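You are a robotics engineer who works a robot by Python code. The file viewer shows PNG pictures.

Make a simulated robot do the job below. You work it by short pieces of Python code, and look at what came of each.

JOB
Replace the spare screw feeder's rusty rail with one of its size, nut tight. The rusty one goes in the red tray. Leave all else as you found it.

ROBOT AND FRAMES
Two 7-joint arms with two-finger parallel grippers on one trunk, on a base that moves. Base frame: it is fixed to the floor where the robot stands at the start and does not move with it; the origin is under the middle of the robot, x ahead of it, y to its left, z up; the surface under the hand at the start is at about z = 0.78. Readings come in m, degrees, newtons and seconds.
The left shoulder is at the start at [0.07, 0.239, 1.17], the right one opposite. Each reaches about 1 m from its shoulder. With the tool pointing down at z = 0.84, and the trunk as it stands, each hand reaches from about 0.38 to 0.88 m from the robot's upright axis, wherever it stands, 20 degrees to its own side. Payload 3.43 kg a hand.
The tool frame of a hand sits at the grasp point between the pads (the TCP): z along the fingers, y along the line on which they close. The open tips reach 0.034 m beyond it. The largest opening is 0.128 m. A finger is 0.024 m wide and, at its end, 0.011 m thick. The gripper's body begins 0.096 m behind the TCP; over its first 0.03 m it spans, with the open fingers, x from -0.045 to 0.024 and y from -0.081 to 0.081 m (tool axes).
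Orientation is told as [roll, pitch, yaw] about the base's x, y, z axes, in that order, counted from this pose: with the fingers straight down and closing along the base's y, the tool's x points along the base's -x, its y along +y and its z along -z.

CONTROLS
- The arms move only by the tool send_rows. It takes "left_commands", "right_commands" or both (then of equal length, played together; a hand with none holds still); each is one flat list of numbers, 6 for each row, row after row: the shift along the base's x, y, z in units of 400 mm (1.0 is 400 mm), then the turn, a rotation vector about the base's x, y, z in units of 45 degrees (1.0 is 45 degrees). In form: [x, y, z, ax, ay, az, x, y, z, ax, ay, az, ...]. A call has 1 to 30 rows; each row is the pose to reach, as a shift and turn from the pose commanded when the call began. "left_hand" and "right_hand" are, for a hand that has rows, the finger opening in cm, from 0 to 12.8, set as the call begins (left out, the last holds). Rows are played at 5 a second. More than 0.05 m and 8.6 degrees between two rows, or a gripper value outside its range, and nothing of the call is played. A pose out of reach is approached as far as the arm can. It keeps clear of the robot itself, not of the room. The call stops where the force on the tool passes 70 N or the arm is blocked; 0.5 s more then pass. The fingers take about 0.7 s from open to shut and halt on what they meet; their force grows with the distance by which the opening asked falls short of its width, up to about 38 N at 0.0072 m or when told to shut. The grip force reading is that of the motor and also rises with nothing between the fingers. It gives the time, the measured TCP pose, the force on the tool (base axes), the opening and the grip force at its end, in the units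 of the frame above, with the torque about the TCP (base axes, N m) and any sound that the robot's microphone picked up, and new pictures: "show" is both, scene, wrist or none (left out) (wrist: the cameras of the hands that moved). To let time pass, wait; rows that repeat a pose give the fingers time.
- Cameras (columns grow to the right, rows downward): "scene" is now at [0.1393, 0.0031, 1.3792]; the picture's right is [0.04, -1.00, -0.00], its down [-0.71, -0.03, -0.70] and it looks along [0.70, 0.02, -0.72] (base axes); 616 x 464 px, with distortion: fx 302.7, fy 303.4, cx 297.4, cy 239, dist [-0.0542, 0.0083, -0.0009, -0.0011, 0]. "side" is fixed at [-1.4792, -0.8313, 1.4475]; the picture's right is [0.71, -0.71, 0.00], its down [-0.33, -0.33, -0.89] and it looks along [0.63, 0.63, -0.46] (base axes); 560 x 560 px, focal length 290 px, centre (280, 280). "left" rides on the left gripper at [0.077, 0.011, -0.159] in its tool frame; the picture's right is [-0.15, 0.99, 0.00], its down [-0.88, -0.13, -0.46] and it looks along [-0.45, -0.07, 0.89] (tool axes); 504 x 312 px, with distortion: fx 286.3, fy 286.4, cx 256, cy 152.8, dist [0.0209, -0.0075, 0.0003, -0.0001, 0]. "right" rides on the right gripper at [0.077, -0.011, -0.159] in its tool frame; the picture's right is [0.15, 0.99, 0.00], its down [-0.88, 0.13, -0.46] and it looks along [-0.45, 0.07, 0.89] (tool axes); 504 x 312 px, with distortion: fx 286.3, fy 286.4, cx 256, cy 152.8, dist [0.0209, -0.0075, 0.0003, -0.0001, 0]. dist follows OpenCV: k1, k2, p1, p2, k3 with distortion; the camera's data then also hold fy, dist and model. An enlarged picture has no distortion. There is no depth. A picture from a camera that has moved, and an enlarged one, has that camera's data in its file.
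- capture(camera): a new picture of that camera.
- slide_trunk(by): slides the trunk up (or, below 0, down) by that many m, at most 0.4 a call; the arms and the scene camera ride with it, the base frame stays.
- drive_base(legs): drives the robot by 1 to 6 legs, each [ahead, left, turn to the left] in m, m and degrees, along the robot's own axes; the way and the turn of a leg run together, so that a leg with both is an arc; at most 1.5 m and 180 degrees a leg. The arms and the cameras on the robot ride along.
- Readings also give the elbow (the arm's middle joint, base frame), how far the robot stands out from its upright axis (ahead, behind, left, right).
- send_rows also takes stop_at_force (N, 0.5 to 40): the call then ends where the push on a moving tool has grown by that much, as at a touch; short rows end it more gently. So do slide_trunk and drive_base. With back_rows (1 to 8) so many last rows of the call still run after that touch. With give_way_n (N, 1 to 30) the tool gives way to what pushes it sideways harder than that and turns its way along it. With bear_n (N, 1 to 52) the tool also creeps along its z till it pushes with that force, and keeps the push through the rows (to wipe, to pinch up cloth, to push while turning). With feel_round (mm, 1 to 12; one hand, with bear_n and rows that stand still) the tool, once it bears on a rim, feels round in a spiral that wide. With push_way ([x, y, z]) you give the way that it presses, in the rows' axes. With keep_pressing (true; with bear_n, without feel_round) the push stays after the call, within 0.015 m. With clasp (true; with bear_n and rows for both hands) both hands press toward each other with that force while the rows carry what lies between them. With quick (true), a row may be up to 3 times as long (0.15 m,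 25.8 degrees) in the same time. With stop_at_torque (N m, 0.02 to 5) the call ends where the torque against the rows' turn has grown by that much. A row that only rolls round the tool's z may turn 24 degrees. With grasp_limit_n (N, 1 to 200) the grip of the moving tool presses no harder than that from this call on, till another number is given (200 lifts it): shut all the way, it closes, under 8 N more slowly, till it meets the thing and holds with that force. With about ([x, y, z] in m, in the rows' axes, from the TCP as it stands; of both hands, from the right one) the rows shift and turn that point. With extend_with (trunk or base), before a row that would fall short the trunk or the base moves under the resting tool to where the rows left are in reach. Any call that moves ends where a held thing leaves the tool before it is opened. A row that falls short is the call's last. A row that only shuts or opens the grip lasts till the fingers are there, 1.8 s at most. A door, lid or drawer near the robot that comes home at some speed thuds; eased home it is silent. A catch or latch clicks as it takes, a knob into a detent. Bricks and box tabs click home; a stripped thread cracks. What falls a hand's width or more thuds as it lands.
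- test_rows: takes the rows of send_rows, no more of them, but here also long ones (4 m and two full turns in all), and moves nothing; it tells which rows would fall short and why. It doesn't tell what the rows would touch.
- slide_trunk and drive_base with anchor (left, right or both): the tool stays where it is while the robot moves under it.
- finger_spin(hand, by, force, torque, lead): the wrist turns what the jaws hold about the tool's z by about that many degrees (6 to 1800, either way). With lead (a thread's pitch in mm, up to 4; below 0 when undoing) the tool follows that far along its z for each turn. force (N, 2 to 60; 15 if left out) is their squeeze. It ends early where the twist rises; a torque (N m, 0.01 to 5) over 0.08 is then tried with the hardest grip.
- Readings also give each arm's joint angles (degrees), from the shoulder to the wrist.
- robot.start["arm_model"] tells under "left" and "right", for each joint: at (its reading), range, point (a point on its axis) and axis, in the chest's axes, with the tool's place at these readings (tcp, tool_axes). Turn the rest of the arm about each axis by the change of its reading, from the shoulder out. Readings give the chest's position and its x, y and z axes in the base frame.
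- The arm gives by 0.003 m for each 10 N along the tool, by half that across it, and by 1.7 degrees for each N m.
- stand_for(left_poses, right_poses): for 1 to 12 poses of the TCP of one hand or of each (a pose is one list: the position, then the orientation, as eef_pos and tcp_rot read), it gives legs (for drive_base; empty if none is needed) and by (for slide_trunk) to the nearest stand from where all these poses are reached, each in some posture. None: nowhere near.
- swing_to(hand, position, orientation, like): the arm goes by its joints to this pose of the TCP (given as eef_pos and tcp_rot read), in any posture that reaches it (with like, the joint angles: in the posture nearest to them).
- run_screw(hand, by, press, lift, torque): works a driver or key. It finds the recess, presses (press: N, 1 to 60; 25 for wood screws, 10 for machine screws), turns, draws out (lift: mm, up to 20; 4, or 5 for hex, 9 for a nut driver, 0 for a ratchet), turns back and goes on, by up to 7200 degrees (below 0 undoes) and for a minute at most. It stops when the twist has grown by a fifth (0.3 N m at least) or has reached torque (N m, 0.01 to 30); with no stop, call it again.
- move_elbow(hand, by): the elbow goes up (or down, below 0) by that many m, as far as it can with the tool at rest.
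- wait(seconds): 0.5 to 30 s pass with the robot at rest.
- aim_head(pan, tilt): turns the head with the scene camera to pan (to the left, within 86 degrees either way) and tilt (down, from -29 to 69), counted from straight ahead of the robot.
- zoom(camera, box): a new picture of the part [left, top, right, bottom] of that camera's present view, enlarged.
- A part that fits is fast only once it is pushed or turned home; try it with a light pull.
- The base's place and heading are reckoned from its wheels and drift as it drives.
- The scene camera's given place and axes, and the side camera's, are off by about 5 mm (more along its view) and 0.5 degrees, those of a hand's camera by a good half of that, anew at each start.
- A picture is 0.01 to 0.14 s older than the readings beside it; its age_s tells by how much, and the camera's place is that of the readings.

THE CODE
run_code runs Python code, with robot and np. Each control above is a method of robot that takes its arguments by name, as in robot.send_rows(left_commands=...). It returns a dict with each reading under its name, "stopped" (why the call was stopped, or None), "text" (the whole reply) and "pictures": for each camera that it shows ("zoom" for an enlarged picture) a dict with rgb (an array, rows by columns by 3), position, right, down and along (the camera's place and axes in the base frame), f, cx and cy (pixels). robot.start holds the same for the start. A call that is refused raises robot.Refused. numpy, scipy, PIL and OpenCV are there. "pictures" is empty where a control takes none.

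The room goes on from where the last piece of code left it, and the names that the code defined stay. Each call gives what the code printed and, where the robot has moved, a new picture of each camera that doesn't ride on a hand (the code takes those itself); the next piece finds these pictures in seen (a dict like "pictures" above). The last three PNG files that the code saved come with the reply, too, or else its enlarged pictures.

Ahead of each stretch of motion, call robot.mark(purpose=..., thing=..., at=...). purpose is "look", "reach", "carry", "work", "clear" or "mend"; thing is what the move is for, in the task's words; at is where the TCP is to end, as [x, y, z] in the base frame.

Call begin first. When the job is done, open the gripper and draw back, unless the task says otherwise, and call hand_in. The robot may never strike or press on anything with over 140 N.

Request:
begin()

```text
The code runs in /workdir/runs/start0.
time_s: 0.0
left_eef_pos: [0.5653, 0.2066, 1.0896]
left_tcp_rot: [0.1, 0.1, 0.1]
left_ft_force: [0.8, 0.3, 0.1]
left_ft_torque: [-0.01, 0.0, 0.03]
left_width: 0.1282
left_grasp_force: 0.1
left_joint angles: [96.1, 39.9, -73.1, 106.2, -79.4, 108.5, -111.3]
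left_elbow: [0.4151, 0.4913, 1.2167]
right_eef_pos: [0.4944, -0.172, 1.0958]
right_tcp_rot: [0.0, 0.1, 0.0]
right_ft_force: [0.0, -1.6, -0.8]
right_ft_torque: [0.0, 0.02, 0.02]
right_width: 0.1279
right_grasp_force: 0.0
right_joint angles: [101.7, 39.8, -77.0, 118.5, -72.1, 103.3, -98.2]
right_elbow: [0.4107, -0.4871, 1.2467]
trunk travel left (down, up): [-0.65, 0.29]
robot x, y, heading: [0.0008, -0.0017, 0.1]
stands out: [0.617, 0.299, 0.569, 0.565]
chest position: [0.0051, -0.0001, 1.1689]
chest axes: [[1.0, 0.0, -0.0042], [0.0, 1.0, -0.0001], [0.0042, 0.0001, 1.0]]
head pan, tilt: [2.0, 45.4]
at 0 s; pictures: scene, side
```

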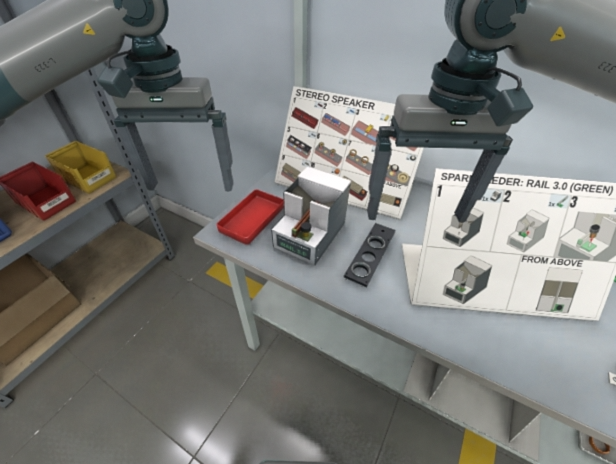

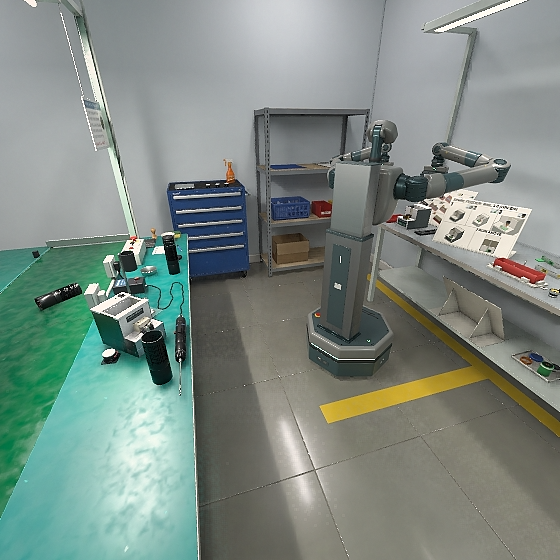

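```python
from PIL import Image
import cv2, os, json
def save(p,name,scale=1):
    im=Image.fromarray(p['rgb'])
    if scale!=1: im=im.resize((int(im.width*scale),int(im.height*scale)),Image.LANCZOS)
    im.save(name)
print(robot.start.keys())
print({k:v for k,v in robot.start['pictures']['scene'].items() if k!='rgb'})
z1=robot.zoom(camera='scene',box=[400,160,616,330]); save(z1['pictures']['zoom'],'a.png')
z2=robot.zoom(camera='scene',box=[255,160,365,275]); save(z2['pictures']['zoom'],'b.png')
z3=robot.zoom(camera='side',box=[370,170,560,400]); save(z3['pictures']['zoom'],'c.png')
print(z1['text'], {k:v for k,v in z1['pictures']['zoom'].items() if k!='rgb'})
print(robot.start['arm_model'])
```

```text
dict_keys(['stopped', 'text', 'time_s', 'left_eef_pos', 'left_tcp_rot', 'left_ft_force', 'left_ft_torque', 'left_width', 'left_grasp_force', 'left_joint angles', 'left_elbow', 'right_eef_pos', 'right_tcp_rot', 'right_ft_force', 'right_ft_torque', 'right_width', 'right_grasp_force', 'right_joint angles', 'right_elbow', 'trunk travel left (down, up)', 'robot x, y, heading', 'stands out', 'chest position', 'chest axes', 'head pan, tilt', 'pictures', 'arm_model'])
{'position': array([0.1393, 0.0031, 1.3792]), 'right': array([ 3.540e-02, -9.994e-01, -1.000e-04]), 'down': array([-0.7149, -0.0253, -0.6988]), 'along': array([ 0.6984,  0.0248, -0.7153]), 'f': 302.7, 'cx': 297.4, 'cy': 239.0, 'fy': 303.4, 'dist': array([-0.0542,  0.0083, -0.0009, -0.0011,  0.    ]), 'model': 'radial', 'age_s': 0.024}
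2.56 times; it has an f, cx and cy of its own {'position': array([0.1393, 0.0031, 1.3792]), 'right': array([ 3.540e-02, -9.994e-01, -1.000e-04]), 'down': array([-0.7149, -0.0253, -0.6988]), 'along': array([ 0.6984,  0.0248, -0.7153]), 'f': 774.8, 'cx': -259.5, 'cy': 213.3, 'age_s': 0.024}
{'left': {'at': [96.07, 39.92, -73.06, 106.17, -79.45, 108.49, -111.28], 'range': [[-66.0, 170.0], [-23.0, 147.0], [-147.0, 147.0], [2.0, 144.0], [-164.0, 164.0], [-115.0, 115.0], [-172.0, 172.0]], 'point': [[0.0651, 0.1632, 0.0006], [0.0651, 0.2394, 0.0007], [0.1631, 0.3218, 0.0115], [0.4105, 0.4903, 0.0485], [0.4766, 0.4086, 0.0888], [0.5551, 0.2064, 0.1619], [0.5555, 0.2064, 0.1069]], 'axis': [[0.0, -1.0, -0.0001], [-0.11, -0.0001, 0.9939], [-0.7623, -0.6417, -0.0844], [0.291, -0.2234, -0.9303], [-0.3429, 0.8834, -0.3194], [0.9313, 0.3641, 0.0071], [-0.0075, -0.0003, 1.0]], 'slides': [False, False, False, False, False, False, False], 'tcp': [0.5569, 0.2065, -0.0741], 'tool_axes': [[-1.0, -0.0012, -0.0075], [-0.0012, 1.0, 0.0003], [0.0075, 0.0003, -1.0]]}, 'right': {'at': [101.67, 39.84, -77.03, 118.49, -72.14, 103.28, -98.24], 'range': [[-66.0, 170.0], [-23.0, 147.0], [-147.0, 147.0], [2.0, 144.0], [-164.0, 164.0], [-115.0, 115.0], [-172.0, 172.0]], 'point': [[0.0651, -0.1634, 0.0006], [0.0651, -0.2395, 0.0006], [0.1616, -0.3219, 0.021], [0.4054, -0.4896, 0.0799], [0.4506, -0.3926, 0.1147], [0.4821, -0.1721, 0.1675], [0.4825, -0.1721, 0.1125]], 'axis': [[0.0, -1.0, -0.0001], [0.2064, 0.0001, -0.9785], [0.7513, -0.6407, 0.1584], [-0.3418, -0.1724, 0.9238], [0.1379, 0.9632, 0.2307], [-0.9896, 0.1434, -0.0073], [0.0074, -0.0001, -1.0]], 'slides': [False, False, False, False, False, False, False], 'tcp': [0.4839, -0.1721, -0.0685], 'tool_axes': [[-1.0, 0.0002, -0.0074], [0.0002, 1.0, -0.0001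], [0.0074, -0.0001, -1.0]]}}
at 0 s; pictures: a.png, b.png, c.png
```

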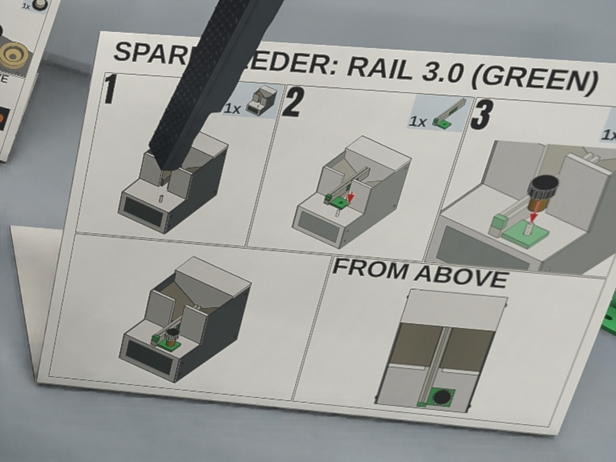

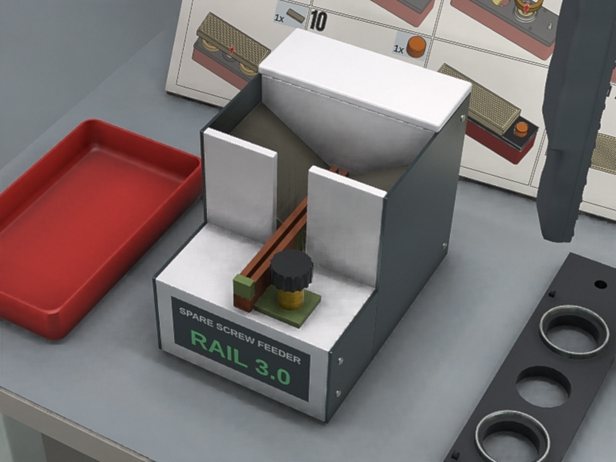

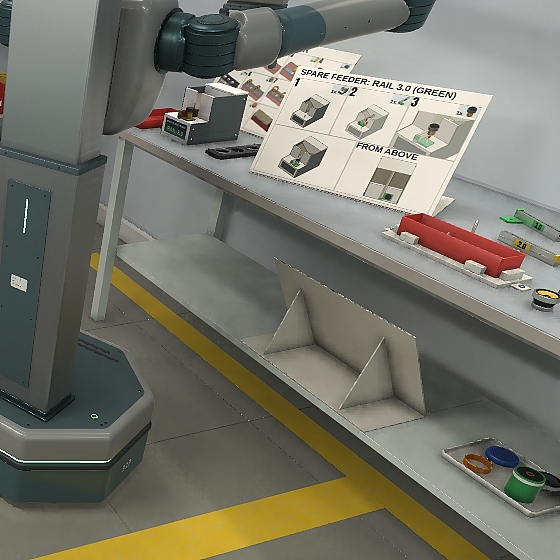

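```python
S0=robot.start['pictures']['scene']
ZF0=robot.zoom(camera='scene',box=[270,195,330,255])['pictures']['zoom']; save(ZF0,'a.png')
ZS0=robot.zoom(camera='side',box=[490,220,560,300])['pictures']['zoom']; save(ZS0,'b.png')
robot.mark(purpose='look',thing='new rails on the bench',at=[0.4944,-0.172,1.0958])
r=robot.aim_head(pan=-55,tilt=38)
print(r['text'])
S1=r['pictures']['scene']
```

```text
time_s: 1.7
left_eef_pos: [0.5655, 0.2067, 1.0896]
left_tcp_rot: [0.1, 0.1, 0.1]
left_ft_force: [-0.2, 0.2, -0.1]
left_ft_torque: [-0.02, -0.02, 0.01]
left_width: 0.1282
left_grasp_force: 0.1
left_joint angles: [96.1, 39.9, -73.1, 106.1, -79.4, 108.5, -111.3]
left_elbow: [0.4151, 0.4913, 1.2167]
right_eef_pos: [0.4946, -0.172, 1.0959]
right_tcp_rot: [0.0, 0.1, 0.0]
right_ft_force: [0.7, 0.8, 0.5]
right_ft_torque: [0.0, 0.0, -0.01]
right_width: 0.1279
right_grasp_force: 0.0
right_joint angles: [101.7, 39.8, -77.0, 118.4, -72.1, 103.3, -98.3]
right_elbow: [0.4107, -0.4871, 1.2467]
trunk travel left (down, up): [-0.65, 0.29]
robot x, y, heading: [0.0008, -0.0017, 0.1]
stands out: [0.618, 0.299, 0.569, 0.565]
chest position: [0.0051, -0.0001, 1.1689]
chest axes: [[1.0, 0.0, -0.0042], [0.0, 1.0, -0.0001], [0.0042, 0.0001, 1.0]]
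head pan, tilt: [-54.9, 38.0]
at 2 s; pictures: scene, side, a.png, b.png
```

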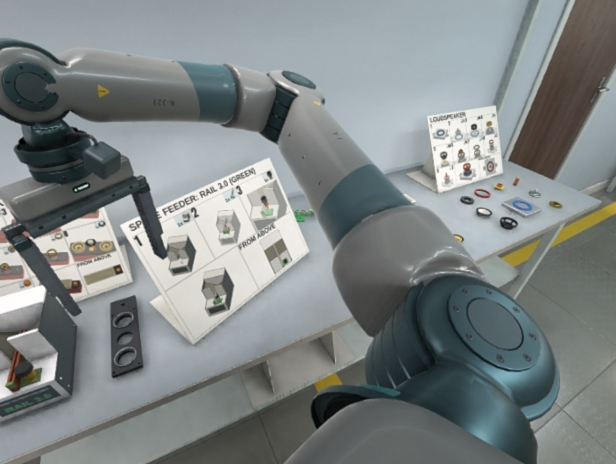

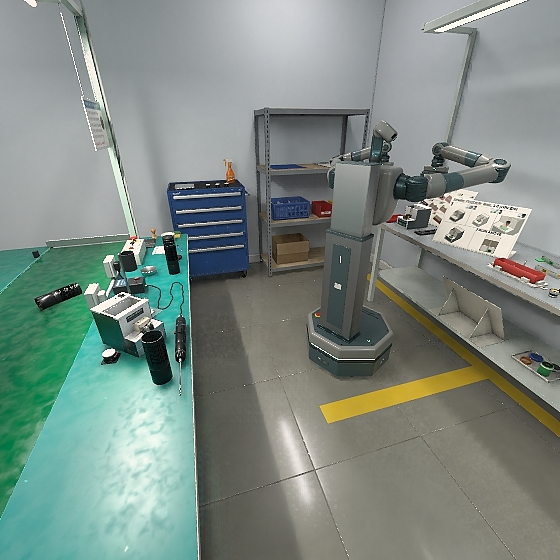

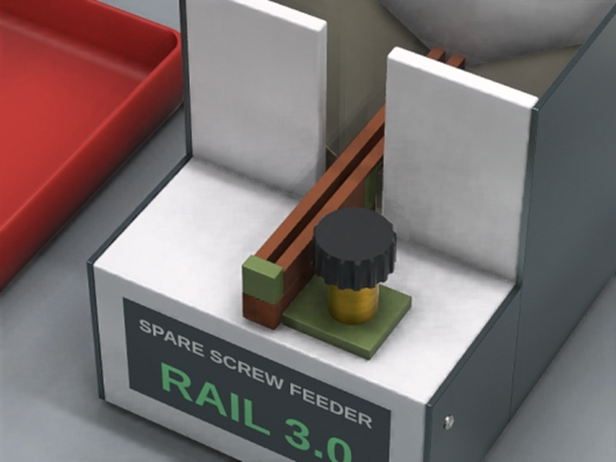

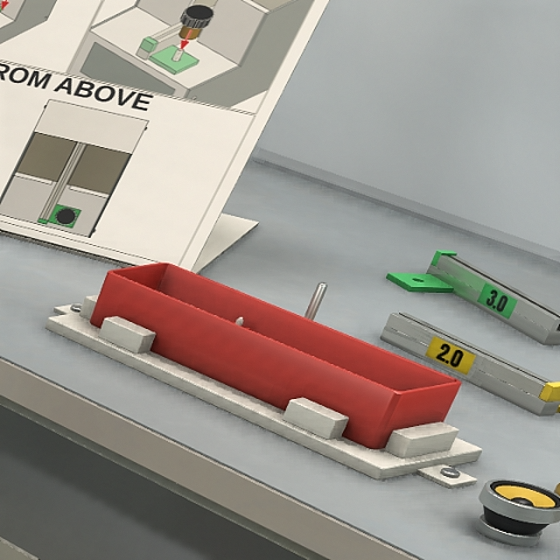

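```python
np.set_printoptions(precision=4,suppress=True,linewidth=150)
def ray(p,u,v):
    fx=p['f']; fy=p.get('fy',fx)
    if 'dist' in p and p['dist'] is not None:
        K=np.array([[fx,0,p['cx']],[0,fy,p['cy']],[0,0,1.]])
        xy=cv2.undistortPoints(np.array([[[u,v]]],float),K,np.array(p['dist'],float))[0,0]
    else: xy=[(u-p['cx'])/fx,(v-p['cy'])/fy]
    d=np.array(p['right'])*xy[0]+np.array(p['down'])*xy[1]+np.array(p['along'])
    return np.array(p['position'],float),d/np.linalg.norm(d)
def onz(p,u,v,z):
    o,d=ray(p,u,v); return o+d*(z-o[2])/d[2]
def proj(p,X):
    X=np.atleast_2d(np.array(X,float))-p['position']
    c=np.stack([X@p['right'],X@p['down'],X@p['along']],1)
    fx=p['f']; fy=p.get('fy',fx)
    K=np.array([[fx,0,p['cx']],[0,fy,p['cy']],[0,0,1.]])
    D=np.array(p['dist'],float) if 'dist' in p else np.zeros(5)
    return cv2.projectPoints(c,np.zeros(3),np.zeros(3),K,D)[0][:,0].squeeze()
def tri(*obs):
    A=np.zeros((3,3));b=np.zeros(3);R=[]
    for p,u,v in obs:
        o,d=ray(p,u,v);M=np.eye(3)-np.outer(d,d);A+=M;b+=M@o;R.append((o,M))
    X=np.linalg.solve(A,b)
    return X,[round(float(np.linalg.norm(M@(X-o))),4) for o,M in R]
ZS1=robot.zoom(camera='side',box=[385,190,445,245])['pictures']['zoom']; save(ZS1,'a.png')
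ZC1=robot.zoom(camera='scene',box=[0,280,100,420])['pictures']['zoom']; save(ZC1,'b.png')
ZC2=robot.zoom(camera='scene',box=[230,150,340,250])['pictures']['zoom']; save(ZC2,'c.png')
for n,uv in dict(corner=(194,240),edge=(616,437),edge2=(400,340),backl=(272,175),tray1=(217,229),tray2=(247,243),tray3=(284,203),tray4=(257,190),ff1=(273,247),ff2=(313,265),ff3=(345,223)).items():
    print(n,onz(S0,*uv,0.78))
for n,uv in dict(g_tab=(420,283),g_end=(556,340),y1=(385,340),y2=(550,415),r1=(48,330),r2=(390,478)).items():
    print(n,onz(ZS0,*uv,0.78))
```

```text
corner [0.7102 0.3102 0.78  ]
edge [ 0.255  -0.5576  0.78  ]
edge2 [ 0.4348 -0.2031  0.78  ]
backl [1.033  0.1236 0.78  ]
tray1 [0.7561 0.2557 0.78  ]
tray2 [0.7042 0.1611 0.78  ]
tray3 [0.88   0.0714 0.78  ]
tray4 [0.9445 0.1647 0.78  ]
ff1 [0.6919 0.0886 0.78  ]
ff2 [ 0.6331 -0.0193  0.78  ]
ff3 [ 0.7944 -0.1129  0.78  ]
g_tab [ 0.6412 -0.8062  0.78  ]
g_end [ 0.5775 -0.8957  0.78  ]
y1 [ 0.4849 -0.803   0.78  ]
y2 [ 0.4111 -0.9056  0.78  ]
r1 [ 0.3231 -0.6156  0.78  ]
r2 [ 0.2149 -0.8392  0.78  ]
at 2 s; pictures: a.png, b.png, c.png
```

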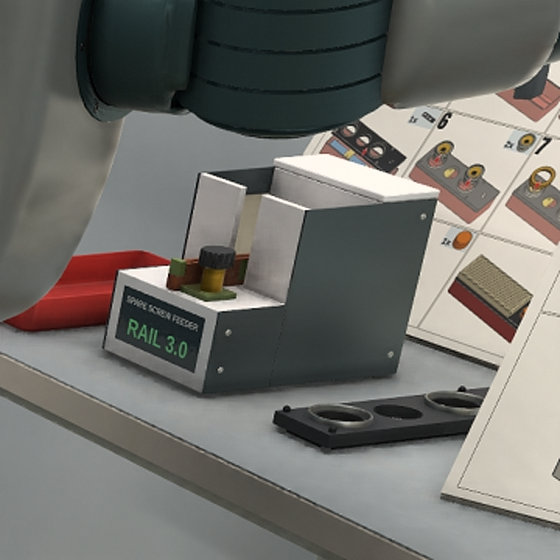

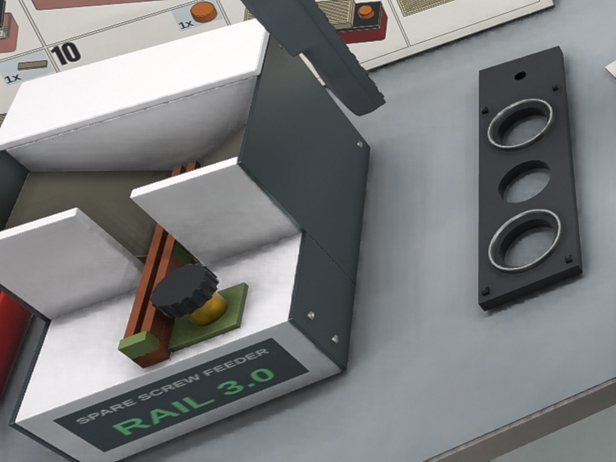

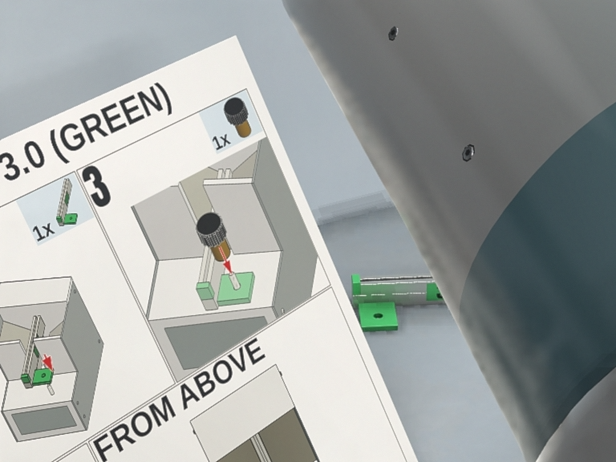

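```python
pts=dict(nut=((354,234),(218,249),(183,285)),FR=((428,403),(208,309),(290,320)),FL=((90,264),(118,270),(10,423)),
 HRt=((538,105),(306,210),(240,163)),HRb=((519,286),(285,303),(302,233)),slotR=((390,55),(261,196),(132,196)),slotL=((324,27),(240,187),(80,215)),
 tabFR=((370,352),(212,294),(240,327)),railF=((262,266),(177,261),(138,341)))
P={}
for n,(a,b,c) in pts.items():
    X,e=tri((ZF0,*a),(ZS1,*b),(ZC1,*c)); P[n]=X; print(n,X,e)
print('bottomFR',tri((ZS1,203,393),(ZC1,345,371)))
print('green hole',tri((ZS0,419,279),(ZC2,378,315)))
print('green front top',tri((ZS0,446,254),(ZC2,356,279)))
d=P['FL']-P['FR'];print(np.linalg.norm(d),np.degrees(np.arctan2(d[1],d[0]))-90)
d=P['HRb']-P['FR'];print(np.linalg.norm(d),np.degrees(np.arctan2(d[1],d[0])))
ZG=robot.zoom(camera='side',box=[525,245,560,280])['pictures']['zoom']; save(ZG,'a.png')
ZG2=robot.zoom(camera='scene',box=[280,195,330,235])['pictures']['zoom']; save(ZG2,'b.png')
ZS2=robot.zoom(camera='side',box=[392,202,428,232])['pictures']['zoom']; save(ZS2,'c.png')
```

```text
nut [ 0.664  -0.0051  0.8889] [0.0064, 0.0062, 0.0042]
FR [ 0.6235 -0.0268  0.8553] [0.0043, 0.0017, 0.0039]
FL [0.6877 0.081  0.852 ] [0.0063, 0.0068, 0.0024]
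HRt [ 0.6843 -0.0582  0.9249] [0.0049, 0.0057, 0.004]
HRb [ 0.6814 -0.0578  0.8528] [0.0054, 0.0065, 0.0029]
slotR [ 0.7088 -0.0137  0.9241] [0.0053, 0.0053, 0.0033]
slotL [0.7171 0.007  0.9262] [0.0053, 0.0052, 0.0044]
tabFR [ 0.6441 -0.012   0.8579] [0.0074, 0.0094, 0.0051]
railF [0.6624 0.0235 0.8748] [0.0062, 0.0055, 0.0044]
bottomFR (array([ 0.6226, -0.0339,  0.7903]), [0.004, 0.004])
green hole (array([ 0.6059, -0.8037,  0.7916]), [0.0027, 0.0027])
green front top (array([ 0.6331, -0.8128,  0.8084]), [0.0019, 0.0019])
0.1255412957961563 -30.73011426539098
0.06572152819788173 -28.169673231634217
at 2 s; pictures: a.png, b.png, c.png
```

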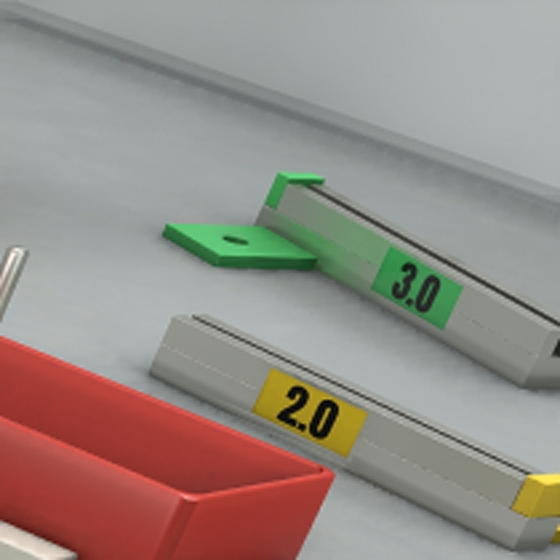

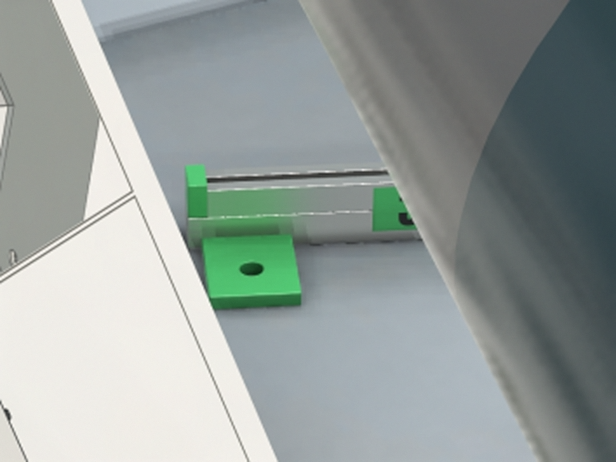

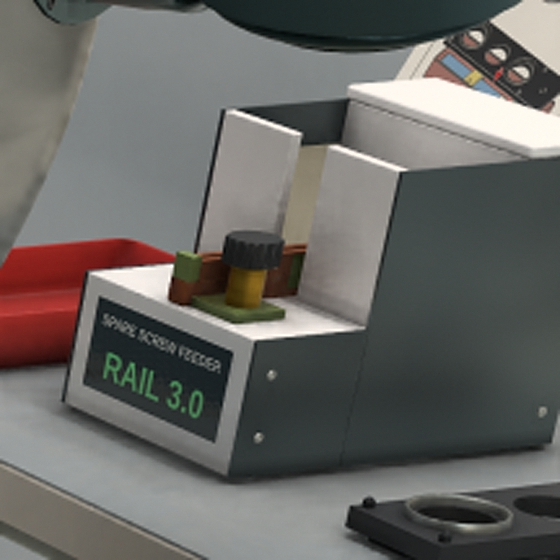

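```python
L0=robot.capture(camera='left')['pictures']['left']; R0=robot.capture(camera='right')['pictures']['right']
save(L0,'a.png',2); save(R0,'b.png',2)
for p in (L0,R0): print({k:v for k,v in p.items() if k!='rgb'}, proj(p,P['nut']))
```

```text
{'position': array([0.4893, 0.2184, 1.2481]), 'right': array([ 0.145 ,  0.9894, -0.0007]), 'down': array([ 0.8817, -0.1288,  0.4539]), 'along': array([ 0.4489, -0.0664, -0.8911]), 'f': 286.3, 'cx': 256.0, 'cy': 152.8, 'fy': 286.4, 'dist': array([ 0.0209, -0.0075,  0.0003, -0.0001,  0.    ]), 'model': 'radial', 'age_s': 0.045} [119.9381 166.6074]
{'position': array([ 0.4154, -0.1821,  1.2551]), 'right': array([-0.1456,  0.9893,  0.0011]), 'down': array([0.8811, 0.1291, 0.4549]), 'along': array([ 0.4499,  0.0672, -0.8906]), 'f': 286.3, 'cx': 256.0, 'cy': 152.8, 'fy': 286.4, 'dist': array([ 0.0209, -0.0075,  0.0003, -0.0001,  0.    ]), 'model': 'radial', 'age_s': 0.018} [344.3434 200.8886]
at 2 s; pictures: a.png, b.png
```

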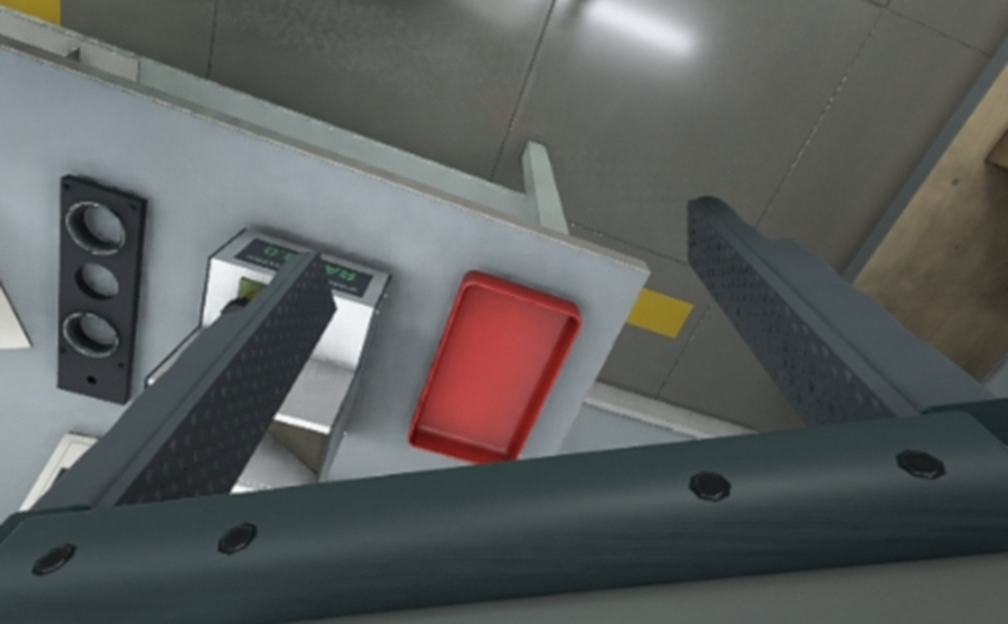

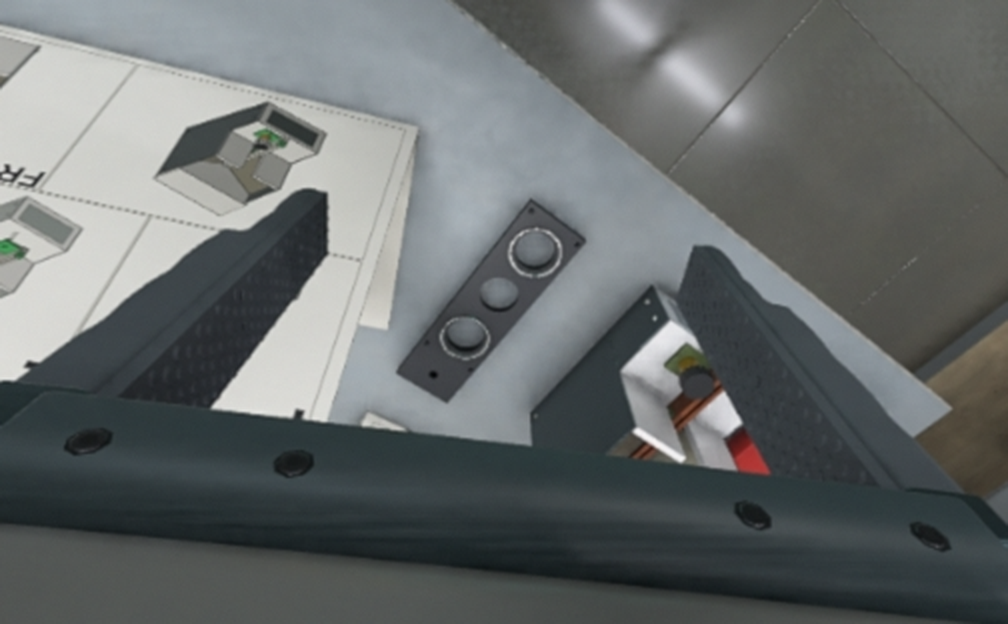

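```python
ZR0=robot.zoom(camera='right',box=[295,140,395,240])['pictures']['zoom']; save(ZR0,'a.png',2)
ZL0=robot.zoom(camera='left',box=[70,105,210,250])['pictures']['zoom']; save(ZL0,'b.png',2)
print(ZR0['rgb'].shape,ZL0['rgb'].shape,ZR0['f'],ZL0['f'])
for n,uv in dict(t1=(467,270),t2=(581,305),t3=(520,462),t4=(408,445)).items():
    print(n,onz(L0,uv[0]/2,uv[1]/2,0.80))
print('corner',onz(L0,649/2,268/2,0.785),onz(R0,951/2,408/2,0.785),tri((L0,649/2,268/2),(R0,951/2,408/2)))
print('edge',onz(L0,0,42/2,0.785),onz(R0,455/2,0,0.785))
```

```text
(313, 504, 3) (313, 504, 3) 897.5 618.8
t1 [0.6759 0.152  0.8   ]
t2 [0.7232 0.245  0.8   ]
t3 [0.8929 0.1672 0.8   ]
t4 [0.8547 0.0594 0.8   ]
corner [0.7034 0.3082 0.785 ] [0.703  0.3065 0.785 ] (array([0.7042, 0.3085, 0.783 ]), [0.0, 0.0])
edge [ 0.4556 -0.1536  0.785 ] [ 0.414  -0.2233  0.785 ]
at 2 s; pictures: a.png, b.png
```

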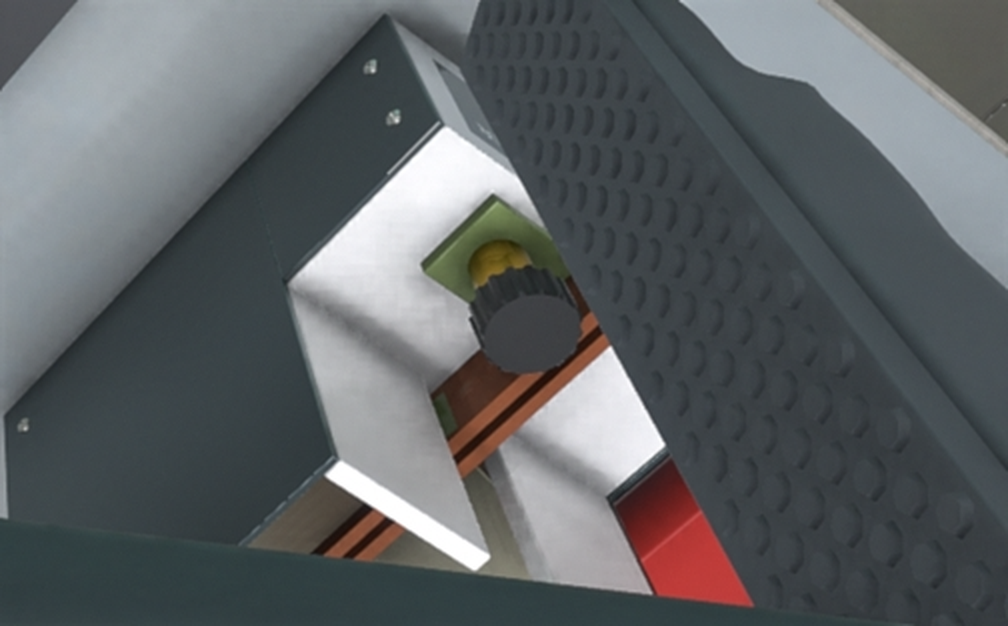

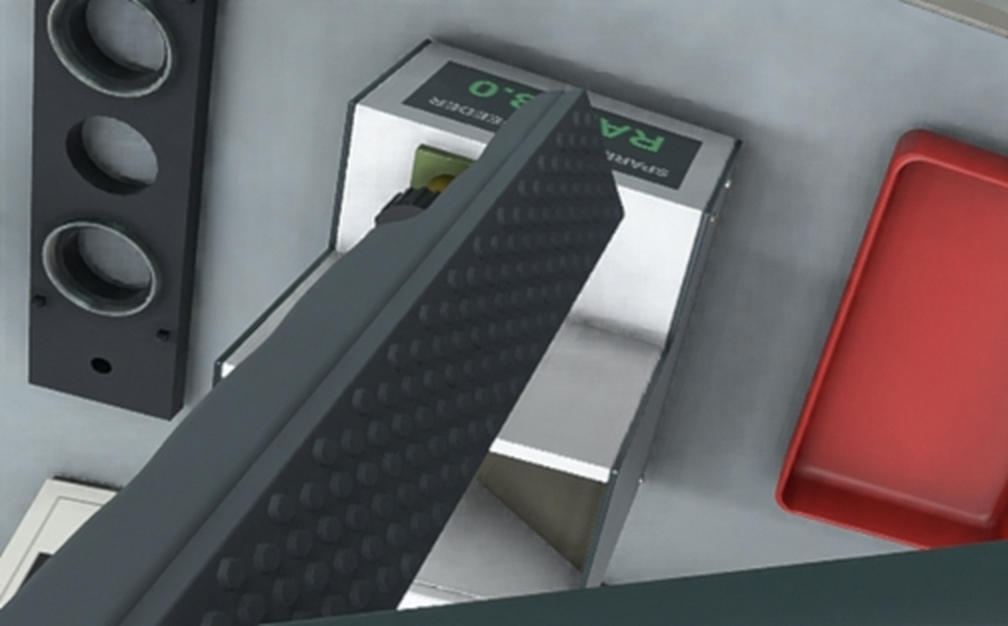

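```python
h=lambda a,b:(a/2,b/2)
print('FR',tri((ZR0,*h(441,124)),(ZL0,*h(354,103))), tri((ZR0,*h(441,124)),(ZL0,*h(354,103)),(ZF0,428,403)))
print('FRbot',tri((ZR0,*h(388,14)),(ZL0,*h(429,40))))
print('HRb',tri((ZR0,*h(288,285)),(ZL0,*h(334,250))))
print('HRt',tri((ZR0,*h(335,458)),(ZL0,*h(218,362))))
print('HLb',tri((ZR0,*h(609,499)),(ZL0,*h(665,350))))
print('tabFR top',tri((ZR0,*h(498,203)),(ZL0,*h(415,151))))
print('nut',tri((ZR0,*h(531,333)),(ZF0,354,234)),tri((ZR0,*h(531,333)),(ZC1,183,285)))
from scipy.spatial.transform import Rotation as Rot
from scipy.optimize import least_squares
R_down=np.array([[-1,0,0],[0,1,0],[0,0,-1.]])
def Rtool(rpy): return Rot.from_euler('xyz',rpy,degrees=True).as_matrix()@R_down
AM=robot.start['arm_model']
def fk(hand,q):
    m=AM[hand];R=np.eye(3);t=np.zeros(3);pts=[]
    for i in range(7):
        a=np.array(m['axis'][i]);a=a/np.linalg.norm(a);p=np.array(m['point'][i])
        pts.append(R@p+t)
        Ri=Rot.from_rotvec(a*np.radians(q[i]-m['at'][i])).as_matrix()
        t=t+R@(p-Ri@p);R=R@Ri
    return R@np.array(m['tcp'])+t,R@np.array(m['tool_axes']).T,np.array(pts)
for hd in('left','right'):
    print(fk(hd,AM[hd]['at'])[:2])
# card corners
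print('card TL',tri((S0,436,169),(S1,121,225)), 'BL',onz(S0,412,305,0.783),'BR',onz(S0,600,320,0.783),onz(S1,312,254,0.783))
print('card TR',tri((ZC2,236,36),(z3['pictures']['zoom'],523,86)),'TL',tri((S0,436,169),(z3['pictures']['zoom'],298,62)))
```

```text
FR (array([ 0.6151, -0.0253,  0.8523]), [0.0018, 0.0018]) (array([ 0.6154, -0.0239,  0.858 ]), [0.0053, 0.0011, 0.0053])
FRbot (array([ 0.614 , -0.0254,  0.789 ]), [0.0023, 0.0023])
HRb (array([ 0.6681, -0.0531,  0.8539]), [0.0021, 0.0021])
HRt (array([ 0.668 , -0.0545,  0.926 ]), [0.0019, 0.0019])
HLb (array([0.7267, 0.0546, 0.8541]), [0.0028, 0.0028])
tabFR top (array([ 0.6326, -0.0071,  0.8589]), [0.0022, 0.0022])
nut (array([ 0.6492, -0.0013,  0.8964]), [0.0051, 0.0051]) (array([ 0.6381, -0.01  ,  0.9068]), [0.0006, 0.0006])
(array([ 0.5569,  0.2065, -0.0741]), array([[-1.    , -0.0012,  0.0075],
       [-0.0012,  1.    ,  0.0003],
       [-0.0075,  0.0003, -1.    ]]))
(array([ 0.4839, -0.1721, -0.0685]), array([[-1.    ,  0.0002,  0.0074],
       [ 0.0002,  1.    , -0.0001],
       [-0.0074, -0.0001, -1.    ]]))
card TL (array([ 0.7264, -0.2858,  1.0113]), [0.0005, 0.0005]) BL [ 0.5196 -0.2464  0.783 ] BR [ 0.487  -0.6769  0.783 ] [ 0.4706 -0.6714  0.783 ]
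card TR (array([ 0.6576, -0.7192,  1.0546]), [0.0232, 0.0232]) TL (array([ 0.6682, -0.2596,  1.0553]), [0.007, 0.007])
at 2 s; pictures: none, as the robot has not moved
```

```python
from scipy.spatial.transform import Slerp
from scipy.interpolate import PchipInterpolator
ST=dict(r)
def upd(res):
    ST.update({k:v for k,v in res.items() if k not in('pictures','text')}); return res
def pose(hand): return np.array(ST[hand+'_eef_pos'],float),Rtool(ST[hand+'_tcp_rot'])
def brief(res,hands=('left','right')):
    print('t',res.get('time_s'),'stopped:',res.get('stopped'))
    for hd in hands:
        print(hd,*[f"{k}={res.get(hd+'_'+k)}" for k in('eef_pos','tcp_rot','ft_force','ft_torque','width','grasp_force','joint angles','elbow')])
    for l in res['text'].split('\n'):
        if not l.startswith(('left_','right_','time_s','trunk travel','stands','chest','head pan')): print('  |',l)
def path(hand,wps,step=0.032,astep=6.0,n=None,smooth=0.0):
    """wps: list of (pos,rpy or None); returns dense (shift,rotvec) samples with eased timing"""
    p0,R0=pose(hand);Ps=[p0];Rs=[R0]
    for p,o in wps:
        Ps.append(np.array(p,float));Rs.append(Rs[-1] if o is None else (Rtool(o) if np.shape(o)==(3,) else np.array(o)))
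    Ps=np.array(Ps);RR=Rot.from_matrix(np.array(Rs))
    seg=[max(np.linalg.norm(Ps[i+1]-Ps[i])/step,np.degrees((RR[i+1]*RR[i].inv()).magnitude())/astep,1e-3) for i in range(len(Ps)-1)]
    s=np.r_[0,np.cumsum(seg)]
    rv=np.array([(RR[i]*RR[0].inv()).as_rotvec() for i in range(len(Ps))])
    if n is None: n=max(2,int(np.ceil(s[-1]*1.25))+1)
    tt=np.arange(1,n+1)/n; a=0.22
    e=np.where(tt<a,tt**2/(2*a),np.where(tt>1-a,(1-a)-(1-tt)**2/(2*a),tt-a/2))/(1-a)
    if len(Ps)>2: fp=PchipInterpolator(s,Ps-p0);fr=PchipInterpolator(s,rv);X=fp(e*s[-1]);V=fr(e*s[-1])
    else: X=np.outer(e,Ps[1]-p0);V=np.outer(e,rv[1])
    return np.c_[X/0.4,np.degrees(V)/45]
def flat(A): return [float(x) for x in np.array(A).ravel()]
def go(hand,wps,grip=None,hold=0,test=False,step=0.032,astep=6.0,n=None,**kw):
    A=path(hand,wps,step,astep,n)
    if hold: A=np.vstack([A]+[A[-1:]]*hold)
    args={hand+'_commands':flat(A)}
    if test: return robot.test_rows(**args)['text']
    if grip is not None: args[hand+'_hand']=grip
    return upd(robot.send_rows(**args,**kw))
print(onz(ZR0,*h(531,333),0.889),onz(ZF0,354,234,0.889))
NUT=np.array([0.654,-0.002,0.889])
print(go('right',[([NUT[0],NUT[1],0.975],[0,0,-28])],test=True))
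robot.mark(purpose='reach',thing='nut on the spare feeder',at=[0.654,-0.002,0.912])
upd(robot.aim_head(pan=0,tilt=45))
res=go('right',[([0.61,-0.048,1.045],[0,0,-20]),([NUT[0],NUT[1],0.975],[0,0,-28])],grip=5.0,show='wrist')
brief(res,['right'])
R1=res['pictures']['right']; save(R1,'a.png',2)
```

```text
[ 0.6488 -0.0018  0.889 ] [0.6635 0.0013 0.889 ]
every row is in reach
t 7.1 stopped: None
right eef_pos=[0.6527, -0.003, 0.9765] tcp_rot=[-0.1, 0.0, -28.2] ft_force=[-0.3, 0.6, 0.2] ft_torque=[0.03, 0.04, -0.01] width=0.0499 grasp_force=0.0 joint angles=[95.0, 13.0, -90.4, 81.7, -85.6, 91.4, -83.1] elbow=[0.4914, -0.3065, 1.205]
  | right joints allow a turn about the tool's z of: [260.0, -80.0]
  | robot x, y, heading: [0.0008, -0.0017, 0.1]
at 7 s; pictures: scene, side, a.png
```

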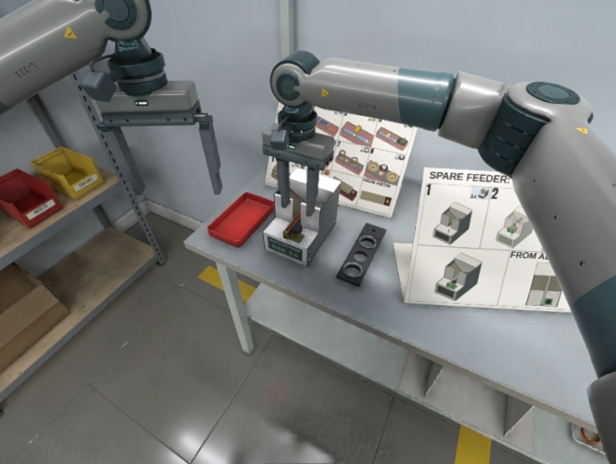

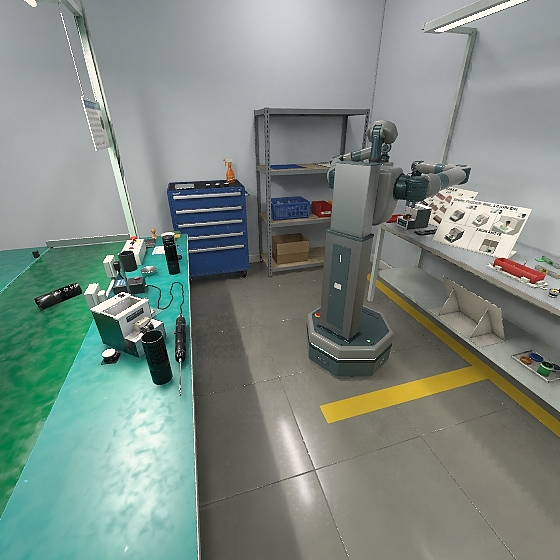

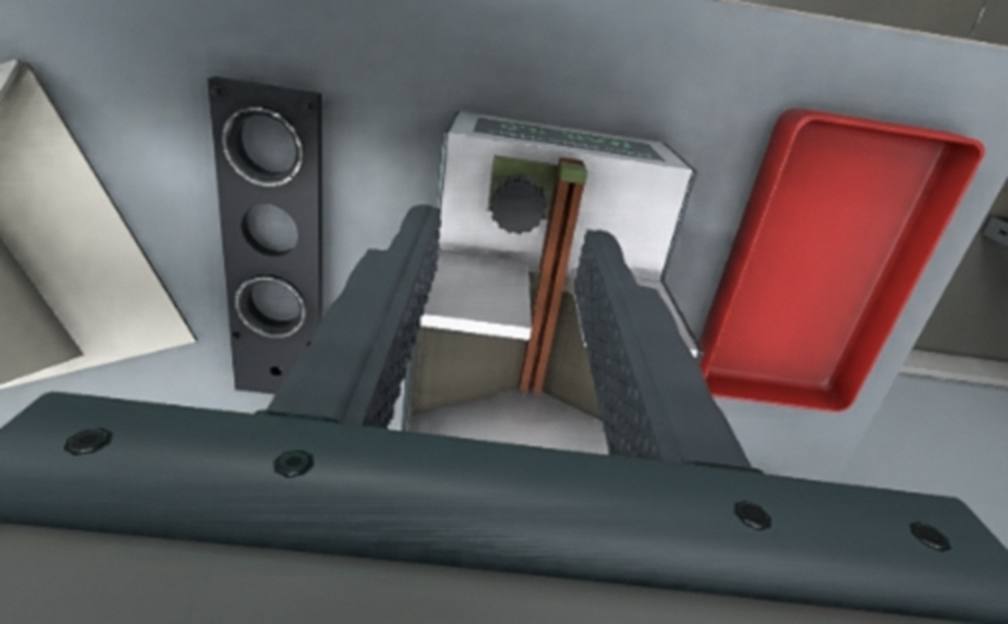

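```python
ZR1=robot.zoom(camera='right',box=[215,65,355,152])['pictures']['zoom']; save(ZR1,'a.png',2)
ZR1b=robot.zoom(camera='right',box=[195,135,335,222])['pictures']['zoom']; save(ZR1b,'b.png',2)
ZC3=robot.zoom(camera='scene',box=[250,185,350,260])['pictures']['zoom']; save(ZC3,'c.png',2)
ZS3=robot.zoom(camera='side',box=[385,190,433,238])['pictures']['zoom']
```

```text
at 7 s; pictures: a.png, b.png, c.png
```

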